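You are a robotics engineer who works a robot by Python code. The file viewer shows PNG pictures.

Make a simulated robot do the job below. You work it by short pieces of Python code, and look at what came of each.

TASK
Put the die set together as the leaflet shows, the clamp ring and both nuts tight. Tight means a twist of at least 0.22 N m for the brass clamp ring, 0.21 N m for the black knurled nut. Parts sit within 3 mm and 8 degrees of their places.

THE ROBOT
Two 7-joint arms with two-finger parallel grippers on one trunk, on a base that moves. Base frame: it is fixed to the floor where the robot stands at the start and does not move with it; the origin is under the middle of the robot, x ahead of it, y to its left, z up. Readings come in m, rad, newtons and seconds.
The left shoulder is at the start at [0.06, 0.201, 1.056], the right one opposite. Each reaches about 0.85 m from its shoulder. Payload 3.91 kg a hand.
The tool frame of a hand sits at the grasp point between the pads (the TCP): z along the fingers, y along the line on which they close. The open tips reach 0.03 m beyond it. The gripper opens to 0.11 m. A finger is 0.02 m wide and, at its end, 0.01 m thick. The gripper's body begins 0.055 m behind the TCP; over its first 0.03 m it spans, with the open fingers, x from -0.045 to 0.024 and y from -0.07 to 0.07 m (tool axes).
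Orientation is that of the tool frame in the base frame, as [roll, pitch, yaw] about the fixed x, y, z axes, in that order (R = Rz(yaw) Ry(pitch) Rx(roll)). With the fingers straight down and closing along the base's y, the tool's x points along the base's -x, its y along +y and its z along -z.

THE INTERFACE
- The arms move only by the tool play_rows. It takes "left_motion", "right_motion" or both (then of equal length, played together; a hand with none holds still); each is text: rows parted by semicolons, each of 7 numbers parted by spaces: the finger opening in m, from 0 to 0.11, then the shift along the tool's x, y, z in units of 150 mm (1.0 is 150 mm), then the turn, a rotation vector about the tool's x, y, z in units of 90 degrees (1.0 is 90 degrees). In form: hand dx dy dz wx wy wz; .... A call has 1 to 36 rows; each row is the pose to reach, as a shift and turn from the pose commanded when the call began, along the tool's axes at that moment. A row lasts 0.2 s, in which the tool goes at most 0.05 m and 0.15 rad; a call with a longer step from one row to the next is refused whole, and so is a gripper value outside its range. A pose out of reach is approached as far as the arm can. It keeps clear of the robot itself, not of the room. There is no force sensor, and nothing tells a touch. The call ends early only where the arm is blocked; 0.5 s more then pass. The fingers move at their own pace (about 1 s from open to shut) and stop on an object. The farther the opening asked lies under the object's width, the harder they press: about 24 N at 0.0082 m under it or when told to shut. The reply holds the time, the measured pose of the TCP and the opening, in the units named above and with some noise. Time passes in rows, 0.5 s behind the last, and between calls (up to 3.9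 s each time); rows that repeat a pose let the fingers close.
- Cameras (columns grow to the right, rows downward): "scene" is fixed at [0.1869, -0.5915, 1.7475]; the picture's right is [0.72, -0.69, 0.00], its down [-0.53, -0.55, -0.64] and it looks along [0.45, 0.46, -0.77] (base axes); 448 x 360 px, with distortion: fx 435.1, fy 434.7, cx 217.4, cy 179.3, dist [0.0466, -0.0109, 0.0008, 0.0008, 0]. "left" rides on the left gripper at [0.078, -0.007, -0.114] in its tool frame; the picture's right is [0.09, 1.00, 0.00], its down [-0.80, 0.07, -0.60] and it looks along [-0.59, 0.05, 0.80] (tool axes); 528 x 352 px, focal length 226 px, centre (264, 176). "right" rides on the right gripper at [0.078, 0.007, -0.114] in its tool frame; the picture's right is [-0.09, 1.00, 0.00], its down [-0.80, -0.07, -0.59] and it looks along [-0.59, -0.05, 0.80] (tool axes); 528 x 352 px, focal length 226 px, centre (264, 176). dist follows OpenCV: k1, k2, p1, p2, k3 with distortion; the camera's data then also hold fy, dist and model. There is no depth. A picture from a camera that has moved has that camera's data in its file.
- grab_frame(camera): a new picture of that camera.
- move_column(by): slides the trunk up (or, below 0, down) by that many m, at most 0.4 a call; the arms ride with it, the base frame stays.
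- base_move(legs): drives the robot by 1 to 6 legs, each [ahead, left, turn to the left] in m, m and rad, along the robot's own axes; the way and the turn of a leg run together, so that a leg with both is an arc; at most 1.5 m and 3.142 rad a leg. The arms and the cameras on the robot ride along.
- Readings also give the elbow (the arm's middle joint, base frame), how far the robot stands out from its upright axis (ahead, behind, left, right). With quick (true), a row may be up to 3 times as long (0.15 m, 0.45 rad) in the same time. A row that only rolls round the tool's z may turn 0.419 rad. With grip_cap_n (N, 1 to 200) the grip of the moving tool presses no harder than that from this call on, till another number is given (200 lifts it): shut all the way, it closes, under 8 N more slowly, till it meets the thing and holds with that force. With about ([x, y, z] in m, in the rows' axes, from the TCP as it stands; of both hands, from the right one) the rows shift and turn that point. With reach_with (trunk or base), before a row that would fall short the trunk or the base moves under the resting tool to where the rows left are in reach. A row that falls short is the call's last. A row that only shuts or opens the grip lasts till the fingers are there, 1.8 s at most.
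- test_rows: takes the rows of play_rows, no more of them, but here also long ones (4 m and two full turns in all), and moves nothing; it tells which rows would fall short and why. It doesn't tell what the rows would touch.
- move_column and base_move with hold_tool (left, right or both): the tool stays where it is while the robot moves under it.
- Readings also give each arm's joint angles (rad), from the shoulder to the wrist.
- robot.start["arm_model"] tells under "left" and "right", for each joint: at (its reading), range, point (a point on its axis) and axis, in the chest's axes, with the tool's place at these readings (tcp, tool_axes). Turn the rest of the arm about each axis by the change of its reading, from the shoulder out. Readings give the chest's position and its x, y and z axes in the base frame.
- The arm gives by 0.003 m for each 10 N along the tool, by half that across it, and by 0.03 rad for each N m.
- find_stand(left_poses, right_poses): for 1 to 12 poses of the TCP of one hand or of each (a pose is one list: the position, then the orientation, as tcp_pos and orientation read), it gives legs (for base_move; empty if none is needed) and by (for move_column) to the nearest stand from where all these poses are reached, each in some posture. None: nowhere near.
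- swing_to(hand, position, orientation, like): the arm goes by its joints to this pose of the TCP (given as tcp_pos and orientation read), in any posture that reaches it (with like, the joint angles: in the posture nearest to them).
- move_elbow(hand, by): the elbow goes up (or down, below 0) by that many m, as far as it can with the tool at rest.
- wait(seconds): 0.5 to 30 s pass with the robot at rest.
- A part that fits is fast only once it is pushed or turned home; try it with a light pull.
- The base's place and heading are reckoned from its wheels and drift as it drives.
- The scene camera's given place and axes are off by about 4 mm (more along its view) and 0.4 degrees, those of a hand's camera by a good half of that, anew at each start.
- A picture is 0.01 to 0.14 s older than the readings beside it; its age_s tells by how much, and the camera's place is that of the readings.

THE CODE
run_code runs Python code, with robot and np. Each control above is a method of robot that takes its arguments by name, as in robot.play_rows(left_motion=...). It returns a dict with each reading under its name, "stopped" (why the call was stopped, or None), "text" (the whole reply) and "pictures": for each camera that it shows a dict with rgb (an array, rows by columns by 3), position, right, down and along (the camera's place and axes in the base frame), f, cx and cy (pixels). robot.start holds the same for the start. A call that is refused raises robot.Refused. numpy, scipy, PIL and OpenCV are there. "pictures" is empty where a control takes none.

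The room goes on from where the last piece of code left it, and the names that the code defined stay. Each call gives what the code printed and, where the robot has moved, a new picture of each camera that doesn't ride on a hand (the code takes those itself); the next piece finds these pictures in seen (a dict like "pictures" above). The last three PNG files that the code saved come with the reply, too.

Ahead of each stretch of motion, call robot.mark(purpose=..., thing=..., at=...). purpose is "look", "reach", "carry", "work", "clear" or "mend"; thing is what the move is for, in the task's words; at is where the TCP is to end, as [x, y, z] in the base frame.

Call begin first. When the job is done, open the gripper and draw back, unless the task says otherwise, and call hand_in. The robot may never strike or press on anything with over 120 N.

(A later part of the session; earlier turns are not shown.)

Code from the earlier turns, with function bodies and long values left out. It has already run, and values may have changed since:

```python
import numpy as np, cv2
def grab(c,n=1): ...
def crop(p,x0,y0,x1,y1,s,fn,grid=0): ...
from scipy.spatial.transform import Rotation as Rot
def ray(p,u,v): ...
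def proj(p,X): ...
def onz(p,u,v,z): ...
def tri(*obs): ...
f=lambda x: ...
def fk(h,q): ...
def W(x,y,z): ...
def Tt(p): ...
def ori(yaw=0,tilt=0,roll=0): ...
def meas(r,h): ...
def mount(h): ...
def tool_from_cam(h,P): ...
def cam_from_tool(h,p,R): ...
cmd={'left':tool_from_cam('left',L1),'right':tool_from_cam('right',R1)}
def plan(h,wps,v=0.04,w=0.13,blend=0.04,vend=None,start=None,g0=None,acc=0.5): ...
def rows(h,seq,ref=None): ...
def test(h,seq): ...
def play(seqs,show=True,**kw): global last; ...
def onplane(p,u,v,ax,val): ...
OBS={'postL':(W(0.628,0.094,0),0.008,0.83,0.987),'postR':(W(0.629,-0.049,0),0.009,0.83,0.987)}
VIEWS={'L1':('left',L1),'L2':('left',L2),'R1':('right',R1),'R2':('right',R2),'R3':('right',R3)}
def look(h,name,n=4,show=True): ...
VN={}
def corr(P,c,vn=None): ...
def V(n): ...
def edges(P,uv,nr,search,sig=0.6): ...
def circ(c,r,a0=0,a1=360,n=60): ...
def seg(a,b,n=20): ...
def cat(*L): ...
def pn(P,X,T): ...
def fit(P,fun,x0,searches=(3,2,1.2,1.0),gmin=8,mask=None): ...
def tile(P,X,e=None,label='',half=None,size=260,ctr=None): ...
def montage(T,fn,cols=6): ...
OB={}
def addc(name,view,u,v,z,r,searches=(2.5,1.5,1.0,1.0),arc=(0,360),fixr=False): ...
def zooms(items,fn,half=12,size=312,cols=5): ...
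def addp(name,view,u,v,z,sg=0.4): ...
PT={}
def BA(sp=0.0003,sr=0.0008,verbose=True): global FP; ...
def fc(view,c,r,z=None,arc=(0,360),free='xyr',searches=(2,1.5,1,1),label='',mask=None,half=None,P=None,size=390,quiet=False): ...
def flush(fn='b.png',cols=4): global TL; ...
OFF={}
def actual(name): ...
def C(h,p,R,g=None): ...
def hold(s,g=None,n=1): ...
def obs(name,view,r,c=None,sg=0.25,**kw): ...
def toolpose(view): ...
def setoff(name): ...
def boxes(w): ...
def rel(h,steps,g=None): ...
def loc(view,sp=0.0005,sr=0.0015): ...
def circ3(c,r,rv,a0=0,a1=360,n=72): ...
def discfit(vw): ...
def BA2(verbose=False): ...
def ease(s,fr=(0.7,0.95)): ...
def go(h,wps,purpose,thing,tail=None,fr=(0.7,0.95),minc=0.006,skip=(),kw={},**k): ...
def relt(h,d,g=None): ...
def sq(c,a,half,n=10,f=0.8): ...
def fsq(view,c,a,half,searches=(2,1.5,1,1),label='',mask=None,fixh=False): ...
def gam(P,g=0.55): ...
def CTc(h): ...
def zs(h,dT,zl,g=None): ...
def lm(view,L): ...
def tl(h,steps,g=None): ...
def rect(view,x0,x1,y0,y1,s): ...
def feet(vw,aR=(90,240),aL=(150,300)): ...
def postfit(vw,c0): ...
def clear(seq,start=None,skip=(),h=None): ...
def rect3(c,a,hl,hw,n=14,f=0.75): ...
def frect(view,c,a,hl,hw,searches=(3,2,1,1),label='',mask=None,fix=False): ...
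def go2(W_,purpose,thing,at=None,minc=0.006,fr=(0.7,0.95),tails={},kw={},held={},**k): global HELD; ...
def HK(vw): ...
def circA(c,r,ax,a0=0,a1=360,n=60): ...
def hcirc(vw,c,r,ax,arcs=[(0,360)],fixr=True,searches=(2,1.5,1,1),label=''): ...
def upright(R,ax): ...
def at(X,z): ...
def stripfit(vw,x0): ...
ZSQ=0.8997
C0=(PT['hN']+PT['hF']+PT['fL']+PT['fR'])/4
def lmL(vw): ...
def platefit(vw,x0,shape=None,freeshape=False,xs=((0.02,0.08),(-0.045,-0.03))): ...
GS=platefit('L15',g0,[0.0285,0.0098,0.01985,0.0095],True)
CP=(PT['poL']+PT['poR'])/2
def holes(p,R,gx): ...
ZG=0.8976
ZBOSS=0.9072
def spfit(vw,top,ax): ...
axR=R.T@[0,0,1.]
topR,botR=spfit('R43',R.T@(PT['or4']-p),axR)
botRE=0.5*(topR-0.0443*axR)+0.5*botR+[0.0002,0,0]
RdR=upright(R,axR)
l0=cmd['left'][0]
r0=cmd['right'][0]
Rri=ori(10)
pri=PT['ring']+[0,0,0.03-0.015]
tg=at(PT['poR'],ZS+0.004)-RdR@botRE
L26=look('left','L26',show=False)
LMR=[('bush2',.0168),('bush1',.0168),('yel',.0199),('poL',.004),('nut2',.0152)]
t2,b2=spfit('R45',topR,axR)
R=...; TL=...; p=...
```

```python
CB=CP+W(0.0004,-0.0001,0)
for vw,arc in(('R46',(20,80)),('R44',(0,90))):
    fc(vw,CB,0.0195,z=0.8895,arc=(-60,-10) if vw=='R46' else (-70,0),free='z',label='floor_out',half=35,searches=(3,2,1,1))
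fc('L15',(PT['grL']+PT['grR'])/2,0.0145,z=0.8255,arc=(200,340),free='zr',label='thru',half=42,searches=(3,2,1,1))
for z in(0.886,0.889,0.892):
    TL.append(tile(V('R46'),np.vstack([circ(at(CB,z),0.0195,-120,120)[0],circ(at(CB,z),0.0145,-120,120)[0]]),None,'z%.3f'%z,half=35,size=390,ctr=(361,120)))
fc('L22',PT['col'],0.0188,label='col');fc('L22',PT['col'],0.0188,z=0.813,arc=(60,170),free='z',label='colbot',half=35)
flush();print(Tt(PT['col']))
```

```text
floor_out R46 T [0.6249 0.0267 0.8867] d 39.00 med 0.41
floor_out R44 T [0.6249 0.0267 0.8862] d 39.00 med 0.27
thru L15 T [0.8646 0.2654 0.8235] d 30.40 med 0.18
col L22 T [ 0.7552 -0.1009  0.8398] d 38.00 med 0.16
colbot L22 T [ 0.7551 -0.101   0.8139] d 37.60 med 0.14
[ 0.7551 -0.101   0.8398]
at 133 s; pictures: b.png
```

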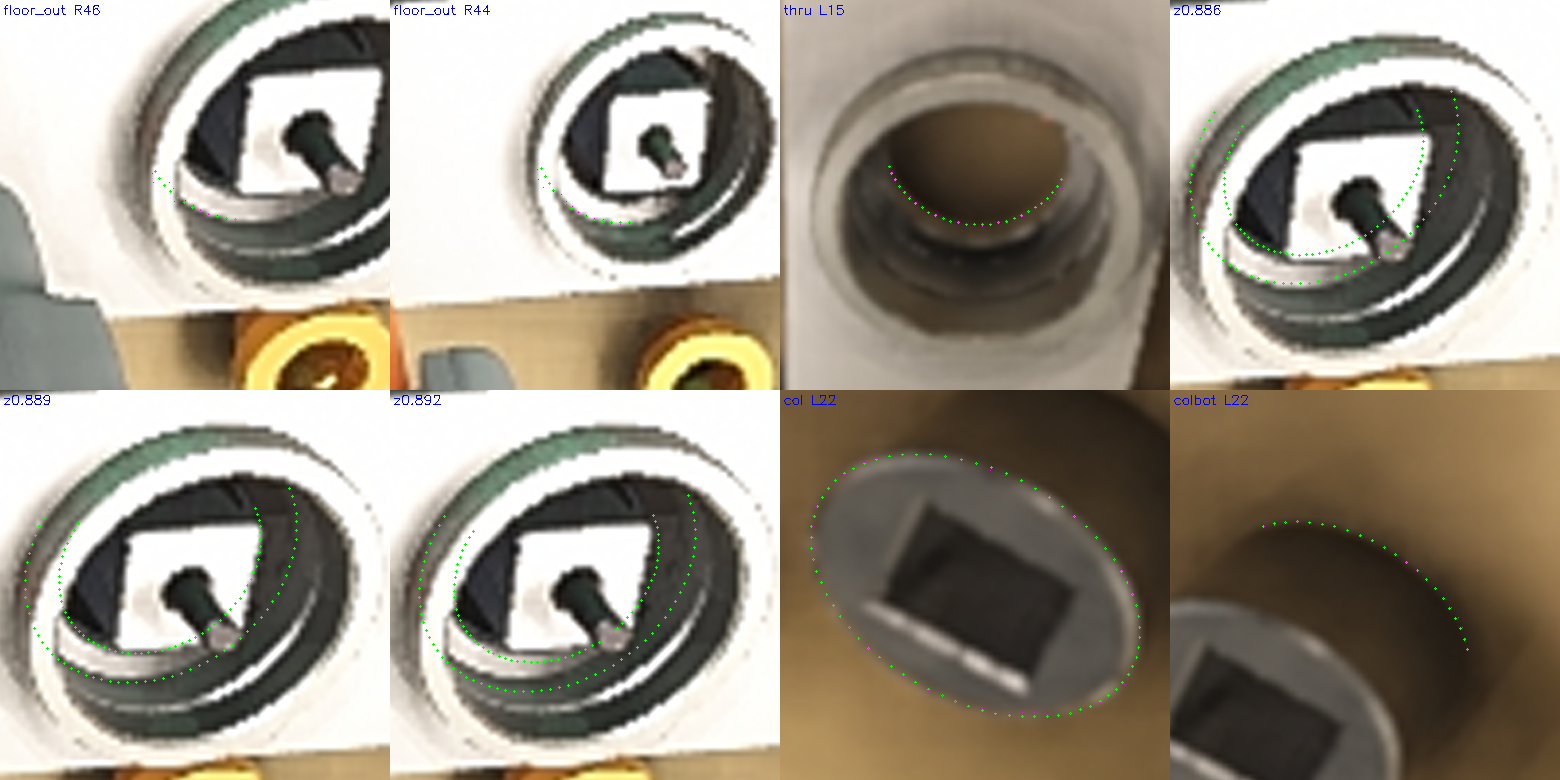

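```python
for vw in('R44','R45','R46','L20','L23','L25'):
    fsq(vw,at(C0,ZSQ),0,0.009,label='sq');fc(vw,PT['bossP'],0.0197,label='boss',free='xy')
TL=[]
robot.mark(purpose='clear',thing='an orange spacer',at=(cmd['right'][0]+[0,0,0.08]).tolist())
s=zs('right',(0,0),[0.3]);s+=hold(s,0.048);play({'right':s});HELD=0
OBS['spR']=(PT['fR'],0.017,0.8375,0.943)
r0=cmd['right'][0];Rc=ori(23.5);pc=PT['col']+[0,0,0.03-0.009]
OFF['right']=(W(1.8,-0.8,-0.8)/1000,Rot.from_rotvec(W(0.001,-0.002,-0.003)).as_matrix())
go('right',[(r0+[0,0,0.025],None,0.052),C('right',W(0.69,-0.055,0.985),ori(8),0.054),C('right',pc+[0,0,0.06],Rc,0.054),C('right',pc,Rc,0.054)],'reach','the square-hole bush',blend=0.03,minc=0.005)
R47=look('right','R47')
```

```text
sq R44 [0.6241 0.0269 0.8997] ang -0.4 side 17.84 med 0.15
boss R44 T [0.6251 0.0267 0.9072] d 39.40 med 0.16
sq R45 [0.6242 0.027  0.8997] ang -1.1 side 17.82 med 0.16
boss R45 T [0.6252 0.0268 0.9072] d 39.40 med 0.17
sq R46 [0.6243 0.0272 0.8997] ang -0.3 side 17.66 med 0.14
boss R46 T [0.6252 0.0267 0.9072] d 39.40 med 0.34
sq L20 [0.6237 0.0269 0.8997] ang -0.3 side 18.04 med 0.14
boss L20 T [0.6244 0.0263 0.9072] d 39.40 med 0.16
sq L23 [0.624  0.0268 0.8997] ang 0.6 side 18.44 med 0.15
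boss L23 T [0.6252 0.0263 0.9072] d 39.40 med 0.27
sq L25 [0.6245 0.0267 0.8997] ang -0.8 side 18.63 med 0.18
boss L25 T [0.6257 0.0265 0.9072] d 39.40 med 0.38
right t=133.2 T [ 0.6245 -0.0464  0.9566] err mm [-1.8406 -0.0107  1.929 ] rot [0.0011 0.0013 0.0013] grip 0.048 q [-0.091, 0.55, 0.52, 1.988, -0.686, 0.993, 1.054] col [-0.5, 0.09]
clear (0.0061, 'spR', 'f1', 1) rows 10 every row is in reach
right t=135.4 T [ 0.7538 -0.1014  0.8594] err mm [-3.0835  0.3796 -0.6246] rot [-0.0007 -0.0001 -0.0006] grip 0.0533 q [0.108, 0.894, 0.442, 1.63, -0.881, 0.962, 0.417] col [-0.5, 0.09]
R47 tcpT [ 0.7551 -0.1009  0.8606] err mm [-1.7535  0.8977  0.5475] rot [-0.0022 -0.0007  0.    ]
at 135 s; pictures: scene, a.png
```

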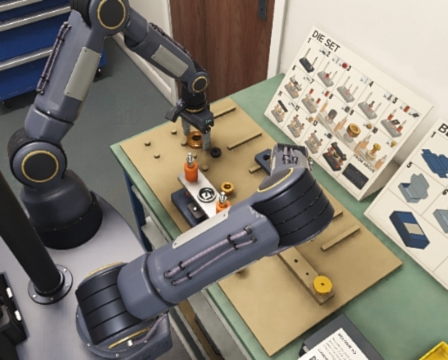

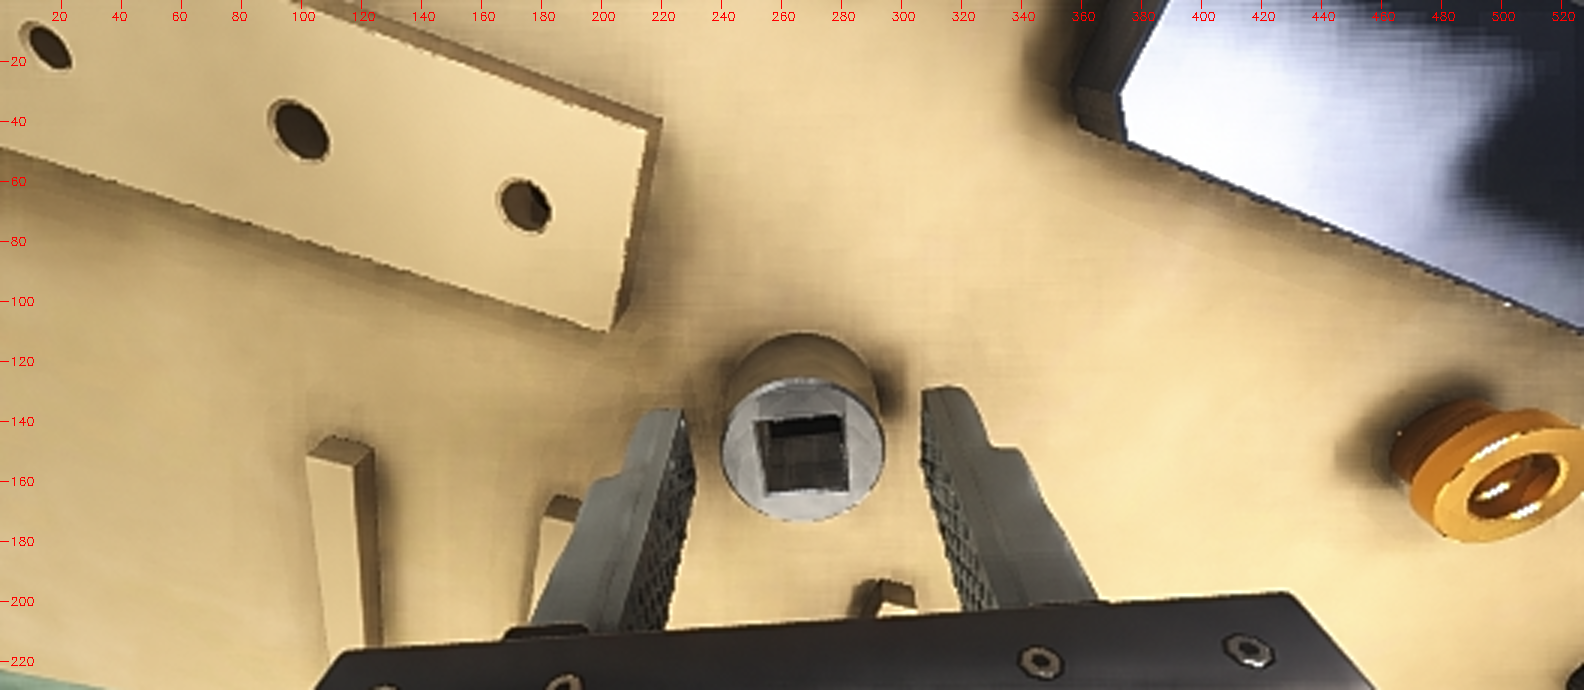

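```python
p,R=lm('R47',[('col',.019),('bush1',.0168),('p2H',.005)]);d=R.T@(PT['col']-p)*1000;print(d);TL=[]
robot.mark(purpose='reach',thing='the square-hole bush',at=pc.tolist())
play({'right':[relt('right',(d[0],d[1],0.3),0.046),relt('right',(d[0],d[1],0.3),0.025)]})
R48=look('right','R48',show=False)
p,R=lm('R48',[('col',.019),('bush1',.0168),('p2H',.005)]);TL=[]
def hsq(vw,c,a,half,searches=(2,1.5,1,1),label=''):
    K=HK(vw)
    def fun(x):
        L=[]
        for k in range(4):
            an=x[2]*30+k*np.pi/2;u=np.array([np.cos(an),np.sin(an),0]);v=np.array([-np.sin(an),np.cos(an),0]);cc=np.array([x[0],x[1],c[2]])
            L.append(seg(cc+x[3]*u-.0078*v,cc+x[3]*u+.0078*v,20))
        return cat(*L)
    x,m,e=fit(K,fun,[c[0],c[1],np.radians(a)/30,half],searches);TL.append(tile(K,fun(x)[0],e,label+vw,size=390));print(vw,'sq',x[:2]*1000,'ang %.2f side %.2f med %.2f'%(np.degrees(x[2]*30),x[3]*2000,m));return np.degrees(x[2]*30)
ax=R.T@[0,0,1.];top=hcirc('R48',R.T@(PT['col']-p),0.019,ax,fixr=False,label='top');bot=hcirc('R48',top-0.027*ax,0.019,ax,arcs=[(-65,65)],label='bot')
an=hsq('R48',top,0,0.0094);hsq('R47',top,0,0.0094);print(ax);flush()
```

```text
d mm [-0.31 -0.2   0.  ]
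   d mm [ 0.54 -0.45  0.  ]
   d mm [0.19 1.1  0.  ]
loc R47 [-0.6125 -0.1085  1.0921 -2.4719  0.172   0.1167] res [ 0.9  1.8 -0.3 -0.7 -0.4 -0.4]
R47 vis tcp [ 0.7545 -0.1011  0.8617] err [-2.3357  0.6794  1.6332] rot [-4.6811 -1.0001  0.1268]
[-0.5113 -0.0016 21.8341]
right t=136.4 T [ 0.7556 -0.1006  0.8596] err mm [-1.7803  1.0229 -0.1258] rot [-0.0005  0.0022 -0.0006] grip 0.0375 q [0.11, 0.897, 0.44, 1.627, -0.88, 0.962, 0.415] col [-0.5, 0.09]
R48 tcpT [ 0.7556 -0.101   0.8592] err mm [-1.7132  0.6364 -0.4834] rot [-0.0017  0.0012  0.0006]
   d mm [-0.09 -0.16  0.  ]
   d mm [ 0.29 -0.52  0.  ]
   d mm [0.01 0.85 0.  ]
loc R48 [-0.3825 -0.0909  0.8419 -1.5527  0.2481  0.237 ] res [ 1.   0.2 -0.3 -0.2 -0.5  0. ]
R48 vis tcp [ 0.7553 -0.1011  0.8601] err [-2.0728  0.4772  0.3545] rot [-3.2305  1.169   0.7911]
top R48 [ 0.1339  0.0482 20.2556] d 38.05 med 0.18
bot R48 [-0.1505 -0.0982 47.256 ] d 38.00 med 0.10
R48 sq [0.198  0.3963] ang -0.94 side 19.48 med 0.21
R47 sq [ 0.337  -0.2564] ang -1.10 side 19.48 med 0.29
[ 0.0001 -0.0024 -1.    ]
at 136 s; pictures: scene, b.png
```

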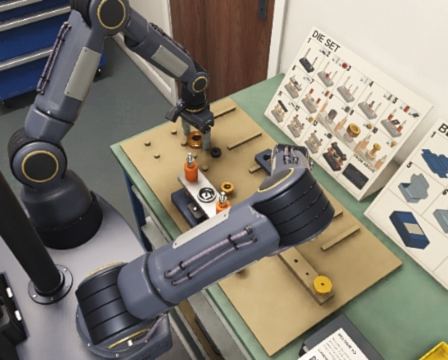

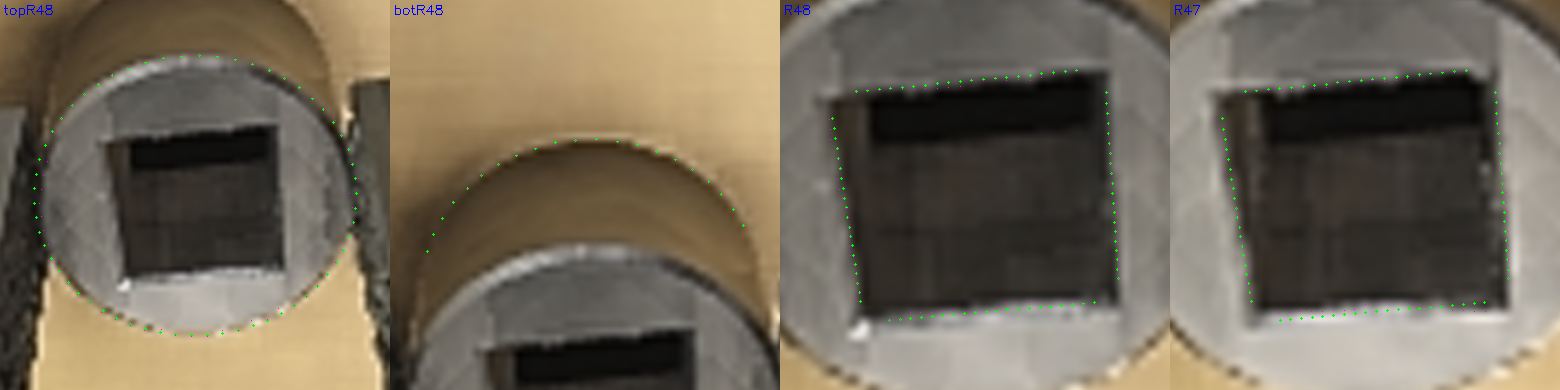

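```python
HELD=0.0375;CT_=W(0.6246,0.0268,0);cb=np.array([0.0001,0.0,0.0473]);axc=np.array([0,-0.001,-1.])
OFF['right']=(W(1.5,-1.0,-0.7)/1000,Rot.from_rotvec(W(0.0,-0.001,-0.003)).as_matrix())
Rd=ori(-1.4);tg=at(CT_,ZBOSS+0.003)-Rd@cb;p0=cmd['right'][0]
go('right',[(p0+[0,0,0.06],None,None),C('right',W(0.71,0.015,0.975),ori(3)),C('right',tg+[0,0,0.02],Rd),C('right',tg,Rd)],'carry','the square-hole bush',acc=0.34,fr=(0.7,0.95,1),blend=0.025)
R49=look('right','R49')
p,R=lm('R49',[('bush2',.0168),('yel',.0199),('nut2',.0152),('pN2',.0035)])
c,r=fc('R49',at(CT_,ZG),0.0236,arc=(120,240),free='xy',label='bossfoot',half=40)
t2=hcirc('R49',top,0.019,ax,label='top');b2=hcirc('R49',top-0.027*ax,0.019,ax,arcs=[(-65,65)],label='bot');hsq('R49',top,-1,0.0097)
print('target rel bottom',Tt(at(CT_,0)-at(p+R@cb,0))*1000,'bottom z',(p+R@cb)[2],'yaw',np.degrees(np.arctan2(*Tt(-R[:,0])[[1,0]])));flush()
```

```text
clear (0.0025, 'boss', 'f1', 12) rows 13 every row is in reach
Traceback (most recent call last):
  File "code103", line 5, in <module>
    go('right',[(p0+[0,0,0.06],None,None),C('right',W(0.71,0.015,0.975),ori(3)),C('right',tg+[0,0,0.02],Rd),C('right',tg,Rd)],'carry','the square-hole bush',acc=0.34,fr=(0.7,0.95,1),blend=0.025)
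    ~~^^^^^^^^^^^^^^^^^^^^^^^^^^^^^^^^^^^^^^^^^^^^^^^^^^^^^^^^^^^^^^^^^^^^^^^^^^^^^^^^^^^^^^^^^^^^^^^^^^^^^^^^^^^^^^^^^^^^^^^^^^^^^^^^^^^^^^^^^^^^^^^^^^^^^^^^^^^^^^^^^^^^^^^^^^^^^^^^^^^^^^^^^^^^
  File "code30", line 16, in go
    if c[0]<minc or 'every row' not in t['text']: raise RuntimeError('not moved')
                                                  ^^^^^^^^^^^^^^^^^^^^^^^^^^^^^^^
RuntimeError: not moved
at 136 s; pictures: scene
```

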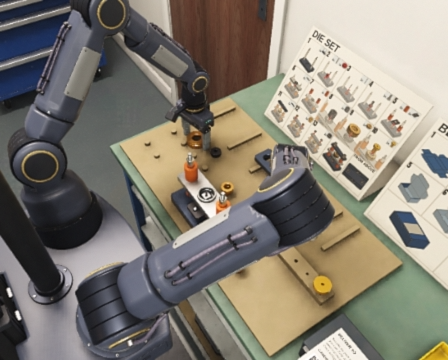

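```python
def _clear(seq,skip=()):
    best=(9,);PTS={}
    for k,(c,r,z0,z1) in OBS.items():
        a=np.linspace(0,2*np.pi,24,endpoint=False);zs_=np.linspace(z0,z1,max(3,int((z1-z0)/0.005)))
        PTS[k]=np.array([[c[0]+r*np.cos(t),c[1]+r*np.sin(t),z] for z in zs_ for t in a]+[[c[0]+r/2*np.cos(t),c[1]+r/2*np.sin(t),z1] for t in a])
    for i,(p,R,g) in enumerate(seq):
        for a in ((1,) if i==0 else (0.33,0.67,1)):
            pp=p if i==0 else seq[i-1][0]*(1-a)+p*a
            for k,Q in PTS.items():
                X=(Q-pp)@R
                for b,(lo,hi) in boxes(g).items():
                    if b in skip: continue
                    d=np.linalg.norm(np.maximum(0,np.maximum(np.array(lo)-X,X-np.array(hi))),axis=1).min()
                    if d<best[0]: best=(round(float(d),4),k,b,i)
    return best
for n in('L','R'):
    OBS['post'+n]=(PT['po'+n],0.009,0.83,0.968);OBS['stud'+n]=(PT['po'+n],0.005,0.968,0.986)
go('right',[(p0+[0,0,0.06],None,None),C('right',W(0.71,0.015,0.975),ori(3)),C('right',tg+[0,0,0.02],Rd),C('right',tg,Rd)],'carry','the square-hole bush',acc=0.34,fr=(0.7,0.95,1),blend=0.025)
R49=look('right','R49')
p,R=lm('R49',[('bush2',.0168),('yel',.0199),('nut2',.0152),('pN2',.0035)])
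c,r=fc('R49',at(CT_,ZG),0.0236,arc=(120,240),free='xy',label='bossfoot',half=40)
t2=hcirc('R49',top,0.019,ax,label='top');b2=hcirc('R49',top-0.027*ax,0.019,ax,arcs=[(-65,65)],label='bot');hsq('R49',top,-1,0.0097)
print('target rel bottom',Tt(at(CT_,0)-at(p+R@cb,0))*1000,'bottom z',(p+R@cb)[2],'yaw',np.degrees(np.arctan2(*Tt(-R[:,0])[[1,0]])));flush()
```

```text
clear (0.0181, 'spR', 'f2', 8) rows 13 every row is in reach
right t=139.2 T [0.6238 0.0265 0.9575] err mm [-2.3587  0.7448  0.7   ] rot [-0.0005  0.003   0.0028] grip 0.0374 q [-0.284, 0.688, 0.497, 1.854, -0.675, 1.035, 1.206] col [-0.5, 0.09]
R49 tcpT [0.6247 0.0269 0.957 ] err mm [-1.531   1.0551  0.2206] rot [0.002  0.0018 0.004 ]
   d mm [0.22 0.48 0.  ]
   d mm [-0.01  0.3   0.  ]
   d mm [1.34 0.28 0.  ]
   d mm [-0.04  0.65  0.  ]
loc R49 [-0.2582 -0.4221  0.0049  0.0472  0.9468  1.1501] res [-0.1 -0.5 -0.1 -0.1  0.9 -1.6 -0.5  1.6]
R49 vis tcp [0.6245 0.0264 0.957 ] err [-1.7083  0.5931  0.2248] rot [1.829  2.7391 5.1034]
bossfoot R49 T [0.6253 0.0264 0.8976] d 47.20 med 0.12
top R49 [ 0.2642 -0.1286 20.2561] d 38.00 med 0.34
bot R49 [ 1.3489  0.3013 47.2553] d 38.00 med 0.15
R49 sq [ 0.1848 -0.4662] ang -2.27 side 19.01 med 0.18
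target rel bottom [0.2908 0.3208 0.    ] bottom z 0.9097251042341636 yaw -1.279443108285828
at 139 s; pictures: scene, a.png, b.png
```

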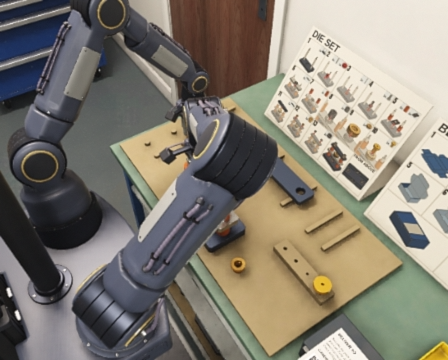

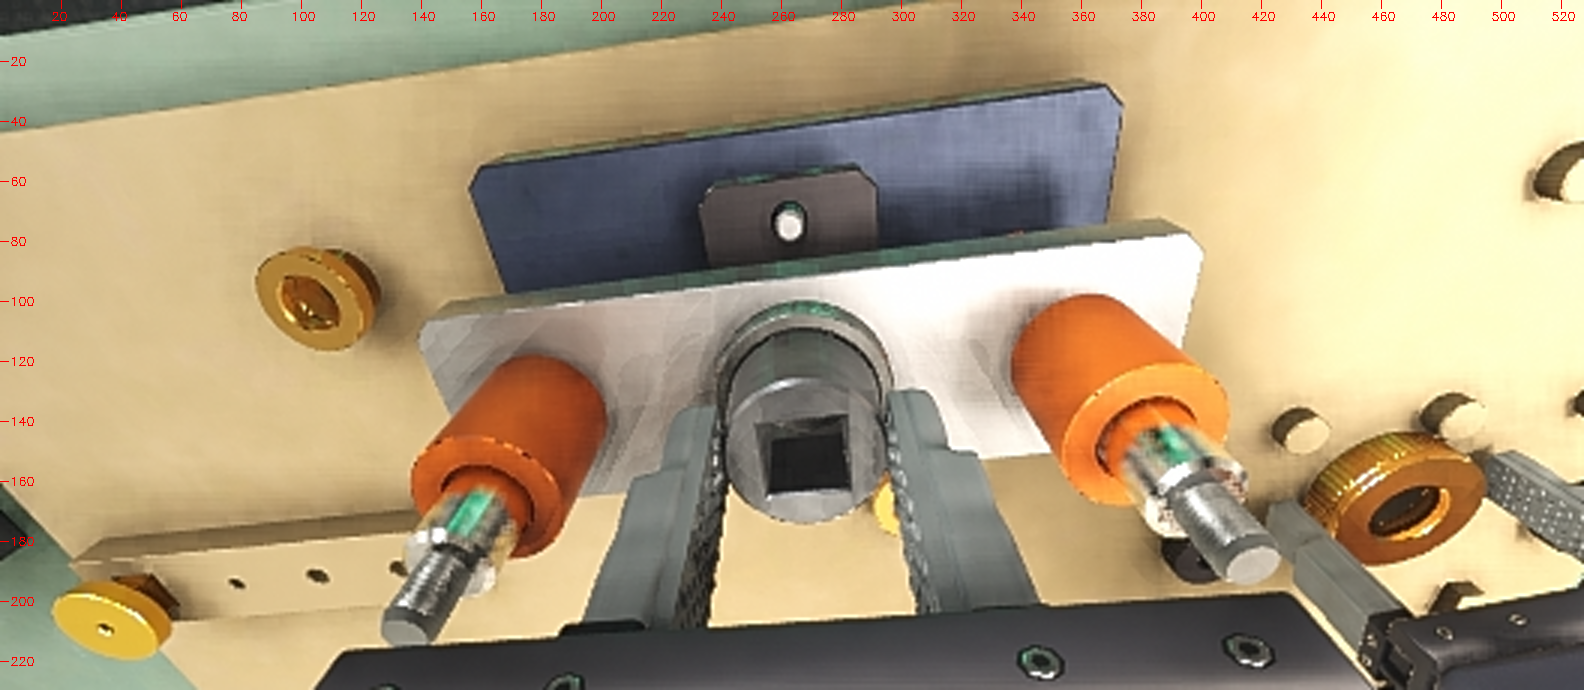

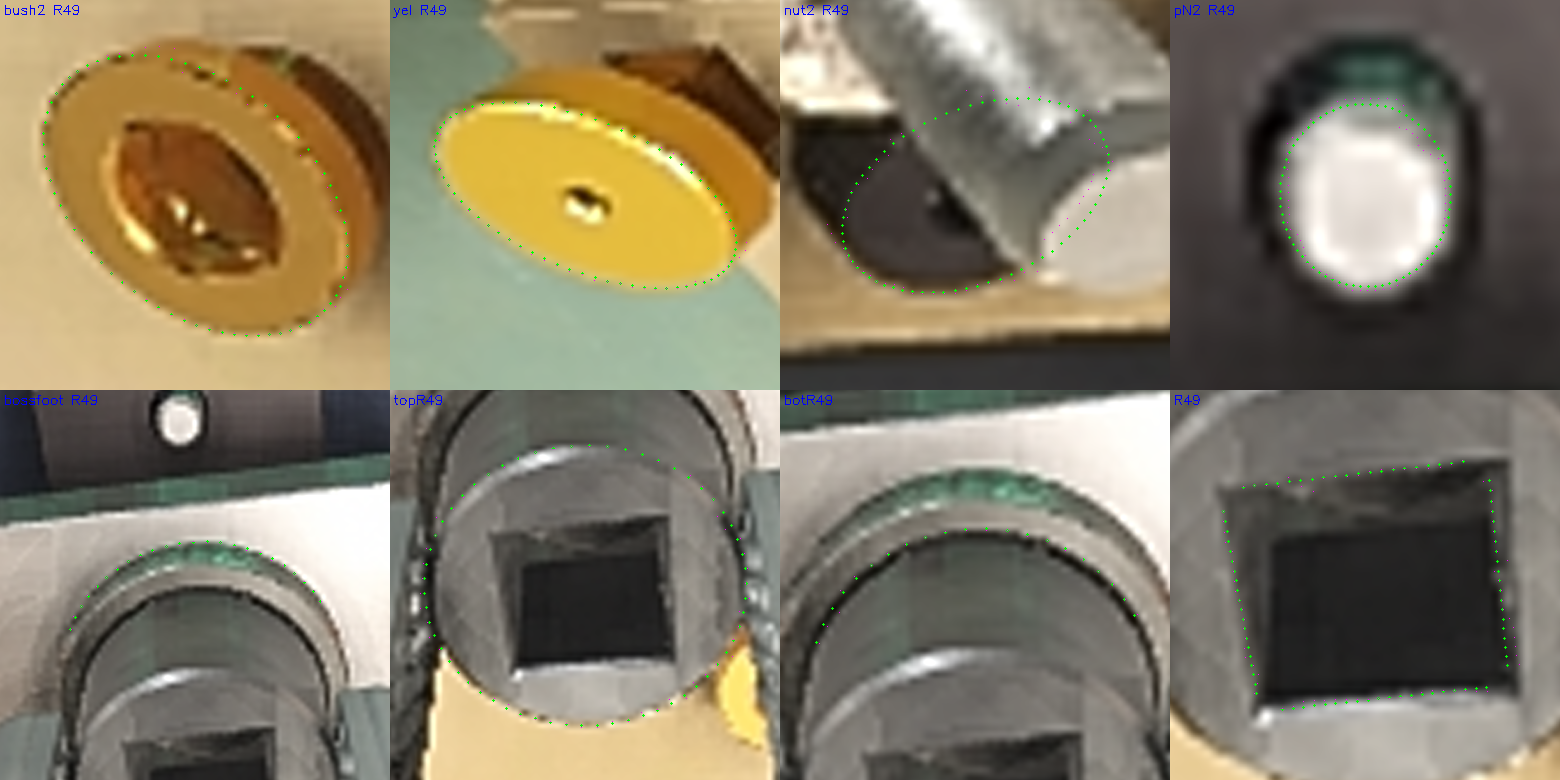

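```python
import inspect
import os
Pr=grab('right',3);crop(Pr,0,0,528,352,2,'a.png',20)
Ps=grab('scene',3);crop(Ps,0,0,448,360,3,'b.png',20)
Pl=grab('left',3);crop(Pl,0,0,528,352,2,'c.png',20)
print(os.listdir('pics')[:10],len(os.listdir('pics')))
```

```text
['147_right.json', '222_right.json', '001_scene.png', '221_right.png', '558_scene.png', '090_scene.png', '336_scene.png', '371_left.png', '493_left.png', '522_right.json'] 874
at 139 s; pictures: a.png, b.png, c.png
```

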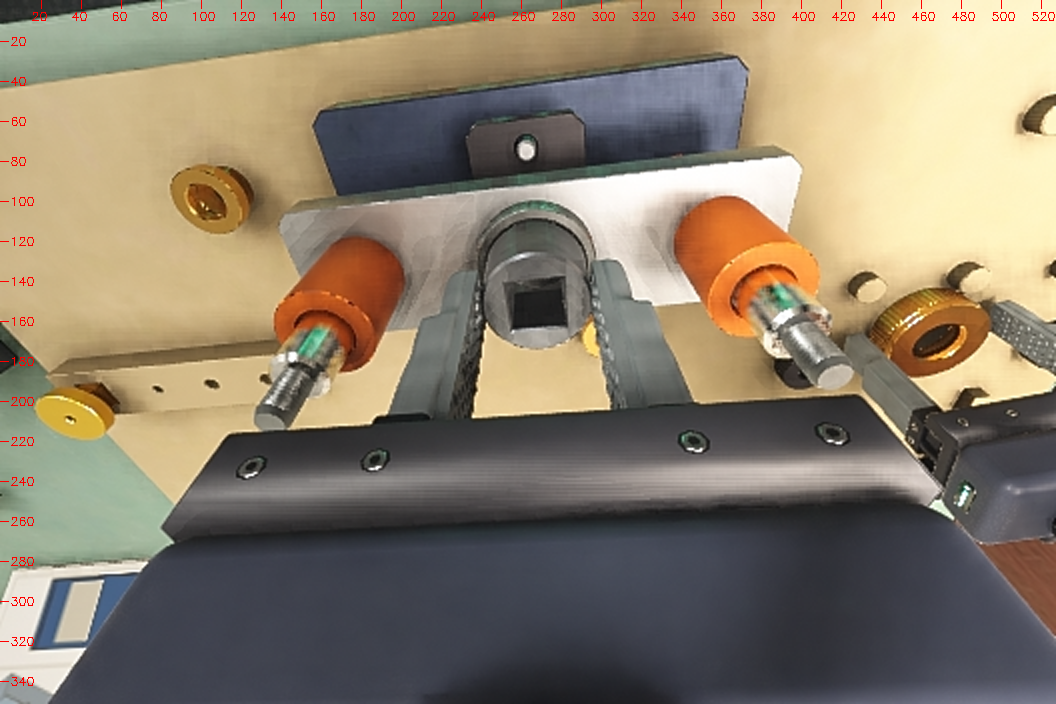

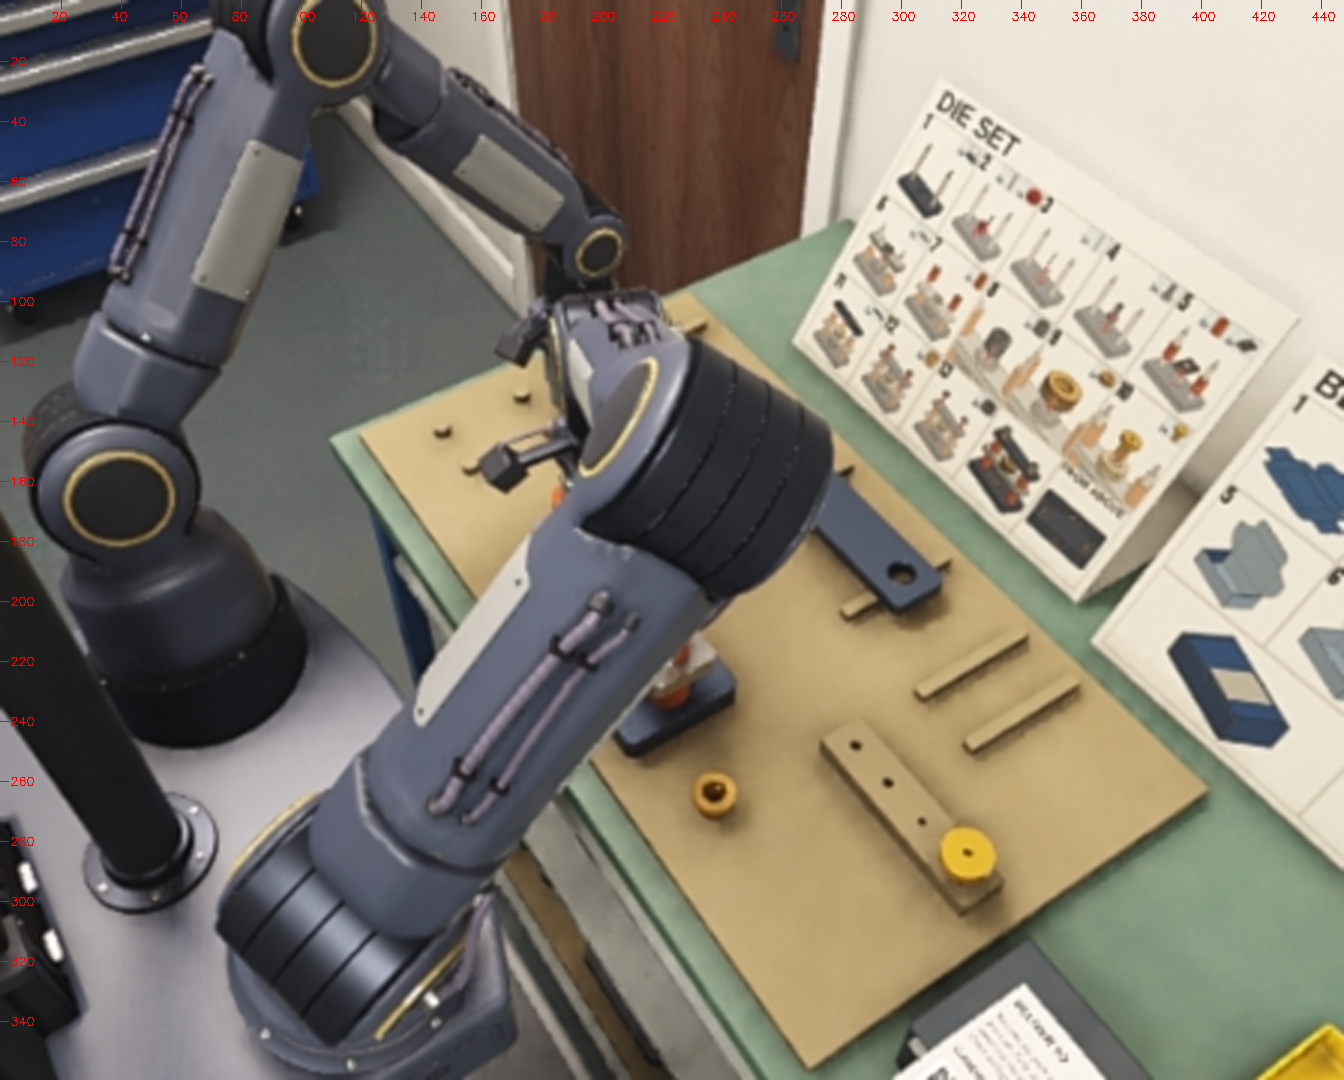

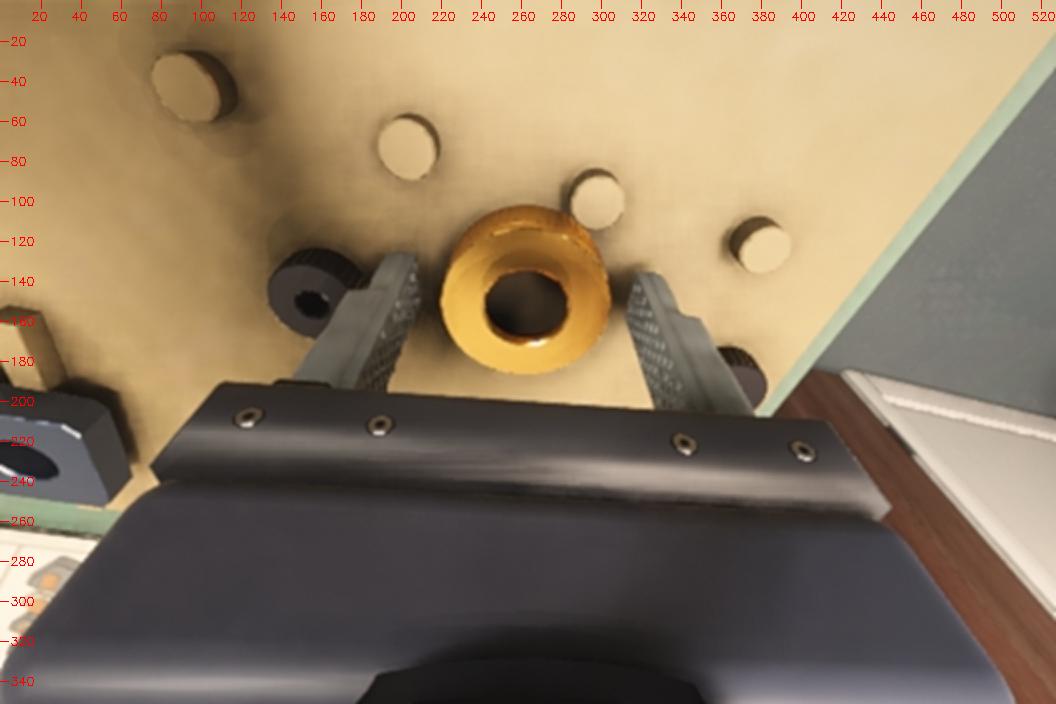

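```python
robot.mark(purpose='carry',thing='grey square-hole bush',at=W(0.6248,0.0266,0.938).tolist())
r=play({'right':zs('right',(0.3,0.0),[-1.5,-4,-6.5])})
look('right','R50')
p,R=lm('R50',[('poL',.004),('poR',.004),('pN2',.0035),('bush2',.0168)]);flush()
print('bottom',Tt(p+R@cb))
```

```text
right t=140.1 T [0.625  0.0271 0.9502] err mm [-1.5354  1.2626 -0.1   ] rot [-0.0005  0.003   0.0028] grip 0.0374 q [-0.284, 0.698, 0.489, 1.859, -0.686, 1.019, 1.213] col [-0.5, 0.09]
R50 tcpT [0.6256 0.0273 0.9525] err mm [-0.9317  1.4649  2.1585] rot [-0.0004  0.0003  0.0057]
   d mm [0.31 0.68 0.  ]
   d mm [-0.76  1.49  0.  ]
   d mm [0.6  0.78 0.  ]
   d mm [ 1.29 -0.6   0.  ]
loc R50 [-0.6112 -0.6957  0.1615  1.5857  0.8965  0.4716] res [-0.2 -0.6 -0.3  6.3 -0.4 -0.3  2.9 -3.4]
R50 vis tcp [0.6251 0.0265 0.9526] err [-1.4031  0.6667  2.323 ] rot [1.0199 1.4624 6.1445]
bottom [0.625  0.0265 0.9053]
at 140 s; pictures: scene, a.png, b.png
```

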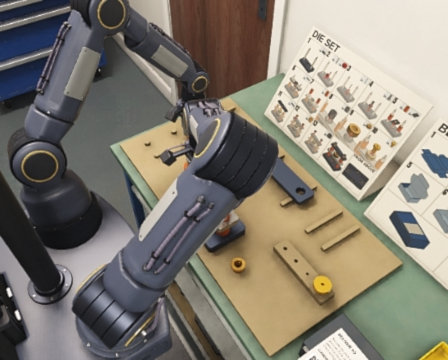

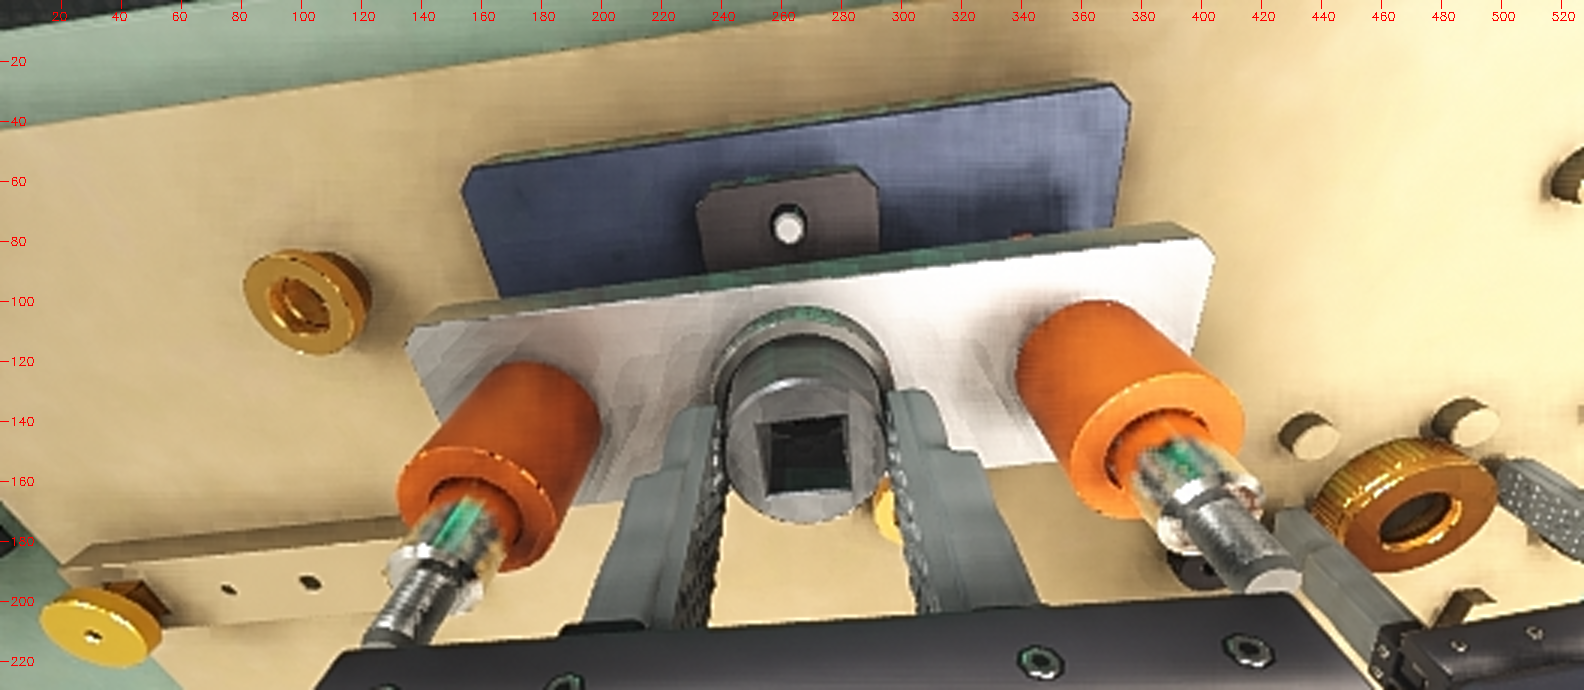

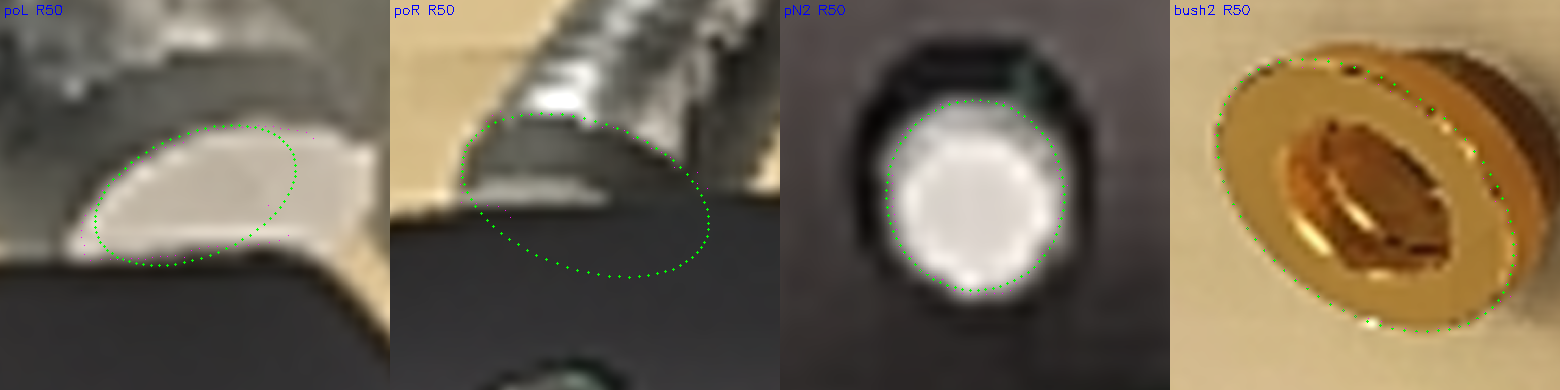

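```python
for k in [('poL','R50'),('poR','R50')]: OB.pop(k,None)
VN.pop('R50',None)
p,R=lm('R50',[('yel',.0199),('ring',.0285),('pN2',.0035),('bush2',.0168)]);flush()
print('bottom',Tt(p+R@cb))
print([ (k,v[0]) for k,v in OB.items() if k[1] in('R49','R50')])
p,R=toolpose('R49');print(Tt(p+R@cb),Tt(p-VIEWS['R49'][1]['cmd'][0])*1000)
```

```text
d mm [ 2.23 -2.13  0.  ]
   d mm [2.27 2.6  0.  ]
   d mm [0.6  0.78 0.  ]
   d mm [ 1.29 -0.6   0.  ]
loc R50 [-0.5723 -0.6752 -1.5723  0.4563  1.1913 -0.1796] res [-0.3  1.5 -0.1 -1.1  0.1 -0.3  0.1 -0.8]
R50 vis tcp [0.6251 0.0265 0.9509] err [-1.367   0.6948  0.5861] rot [-0.1443  1.5456  5.4932]
bottom [0.625  0.0265 0.9036]
[(('bush2', 'R49'), array([102.9663, 100.8485])), (('yel', 'R49'), array([ 34.9381, 208.8218])), (('nut2', 'R49'), array([402.529 , 186.0522])), (('pN2', 'R49'), array([262.6054,  74.6515])), (('pN2', 'R50'), array([262.4742,  75.493 ])), (('bush2', 'R50'), array([ 99.3542, 102.0437])), (('yel', 'R50'), array([ 31.0542, 211.3212])), (('ring', 'R50'), array([472.7286, 173.5053]))]
[0.6243 0.0265 0.9097] [-1.7083  0.5931  0.2248]
at 140 s; pictures: b.png
```

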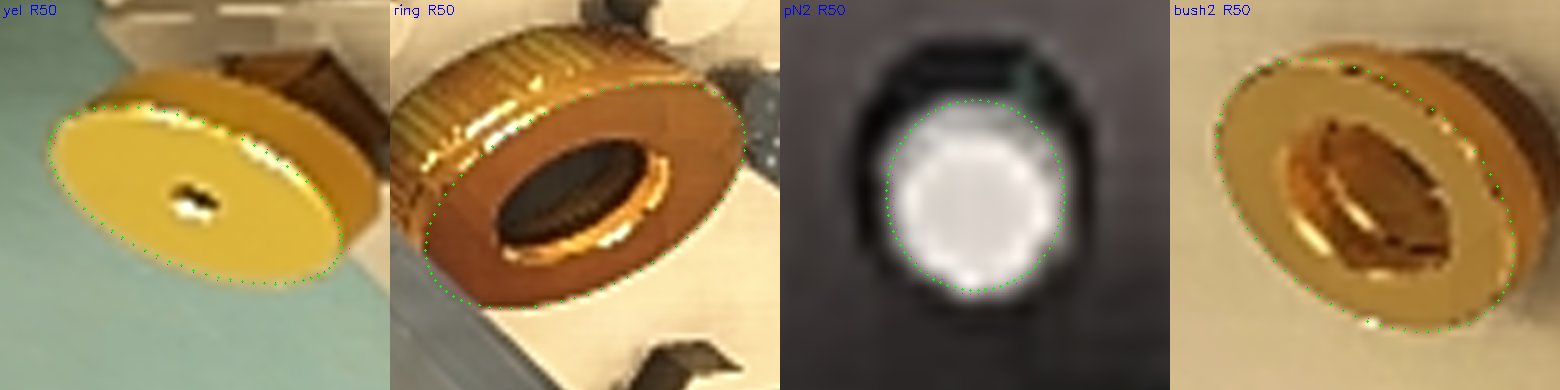

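```python
r=play({'right':zs('right',(-0.4,0.0),[-2,-5,-7.5])})
look('right','R51')
p,R=lm('R51',[('yel',.0199),('ring',.0285),('pN2',.0035),('bush2',.0168)])
print('bottom',Tt(p+R@cb))
hcirc('R51',np.array([0.0001,0,0.0203]),0.0185,[0,0,1],arcs=[(-60,60),(120,240)]);flush(cols=5)
```

```text
right t=141.0 T [0.6246 0.026  0.9445] err mm [-1.539   0.1685  1.7   ] rot [-0.0006  0.002   0.0028] grip 0.0374 q [-0.288, 0.71, 0.476, 1.868, -0.698, 0.998, 1.223] col [-0.5, 0.09]
R51 tcpT [0.6242 0.0272 0.9424] err mm [-1.9088  1.4129 -0.3522] rot [ 0.0002 -0.0009  0.0053]
   d mm [-1.34  2.56  0.  ]
   d mm [-0.95 -0.15  0.  ]
   d mm [-0.3   1.04  0.  ]
   d mm [-0.61  1.75  0.  ]
loc R51 [-0.0365 -0.9407  0.8857 -0.2988 -0.4316  0.6153] res [ 0.   0.2  0.1  0.3 -0.3 -0.4 -0.   0.3]
R51 vis tcp [0.6243 0.0263 0.9433] err [-1.7718  0.4823  0.5332] rot [-0.0456 -1.3959  5.8769]
bottom [0.6243 0.0263 0.896 ]
 R51 [ 0.1362 -0.5656 20.3   ] d 37.00 med 0.60
at 141 s; pictures: scene, a.png, b.png
```

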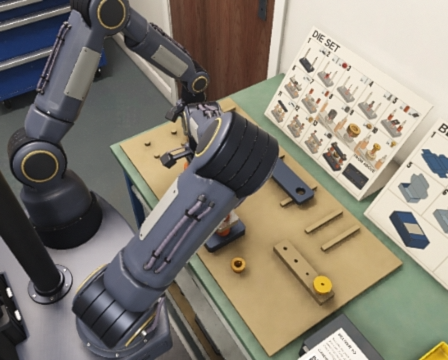

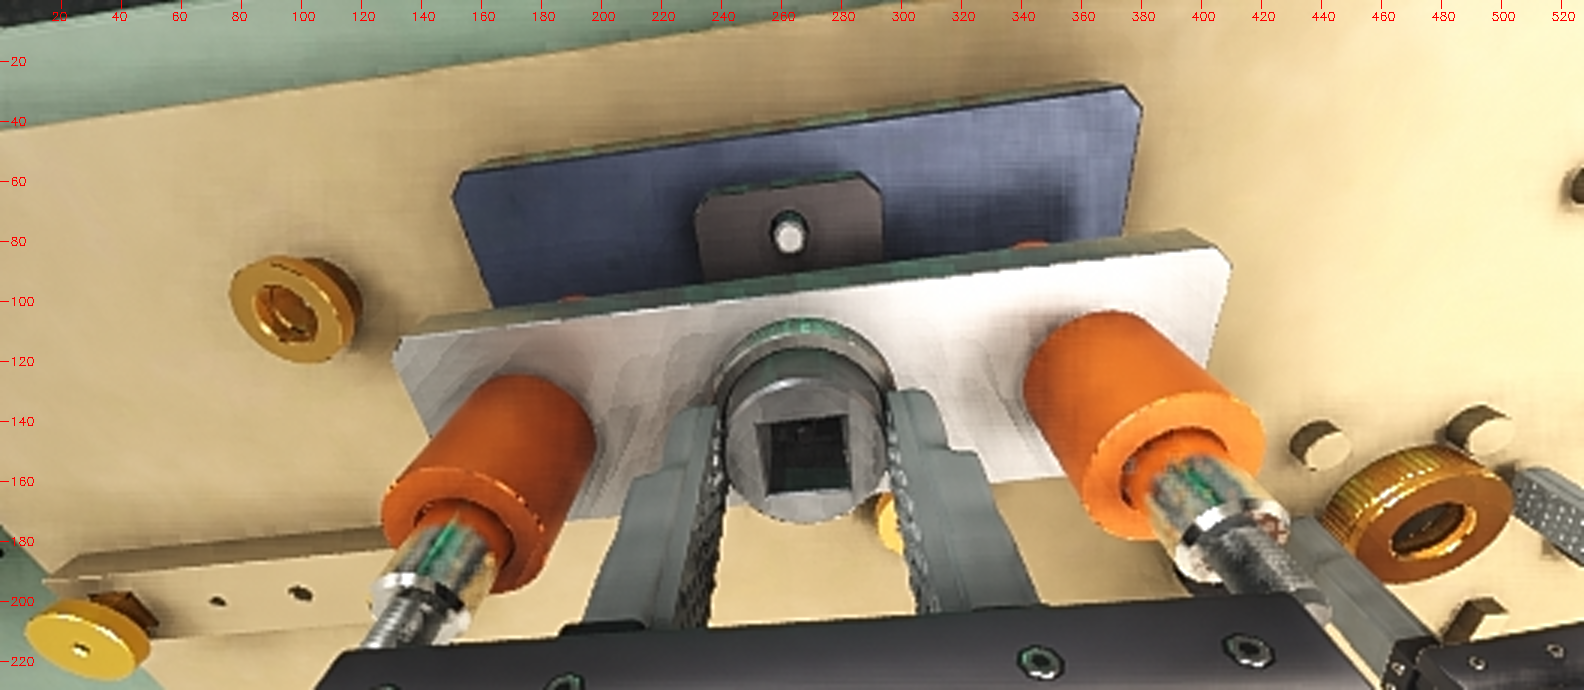

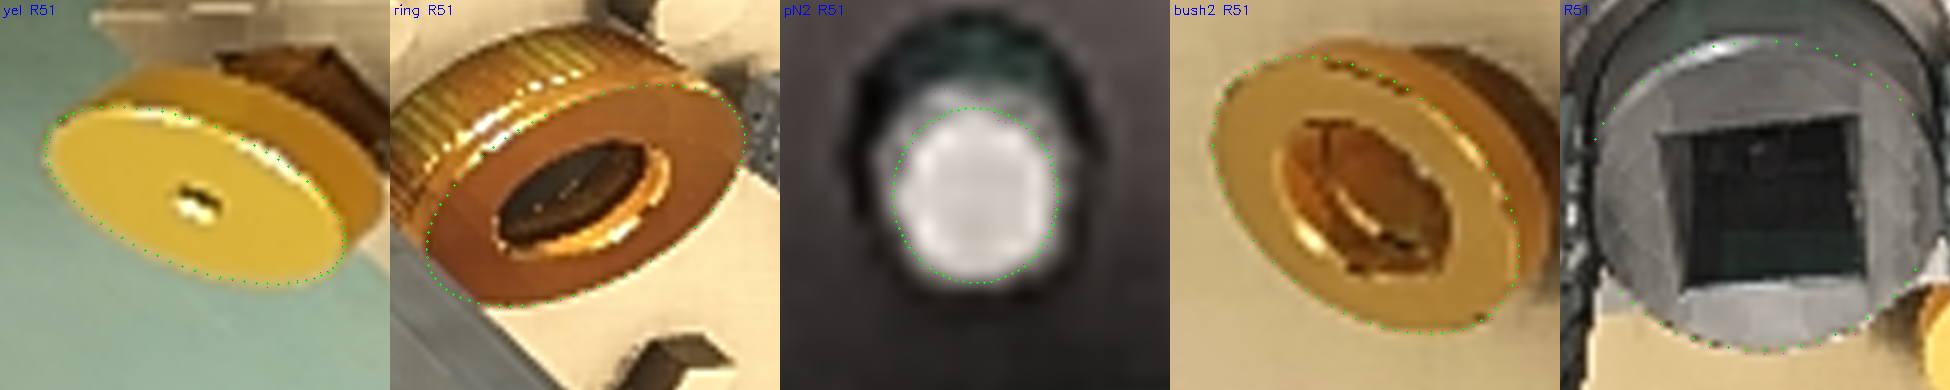

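```python
look('left','L27',show=False)
c,r_=fc('L27',PT['ring'],0.0285,arc=[(100,260),(-70,70)],label='ring')
c2,r2=fc('L27',PT['ring'],0.014,label='hole')
p,R=toolpose('L27');print('tcp',Tt(p),'ring in tool',R.T@(c-p)*1000,R.T@(c2-p)*1000)
p,R=lm('L27',[('ring',.0285)])
print('ring in tool',R.T@(PT['ring']-p)*1000)
flush()
P=VIEWS['L27'][1];crop(P,200,80,330,200,8,'a.png',10)
P=VIEWS['R51'][1];crop(P,430,130,528,210,12,'c.png',10)
```

```text
L27 tcpT [0.7414 0.2727 0.8497] err mm [-0.9741  2.7285  1.667 ] rot [0.0005 0.0009 0.0039]
ring L27 T [0.742  0.2733 0.8339] d 57.15 med 0.18
hole L27 T [0.7422 0.2736 0.8339] d 29.07 med 0.22
tcp [0.7414 0.2727 0.8497] ring in tool [-0.6504  0.4136 15.869 ] [-0.8392  0.7074 15.8699]
   d mm [1.1  0.32 0.  ]
loc L27 [-0.8374 -0.0896 -0.4428 -0.0045  0.0462 -0.0025] res [-0.  -0.2]
L27 vis tcp [0.7406 0.2725 0.8493] err [-1.7804  2.4847  1.2241] rot [0.4941 0.8954 3.9063]
ring in tool [-0.3444  0.422  15.4256]
at 141 s; pictures: b.png, a.png, c.png
```

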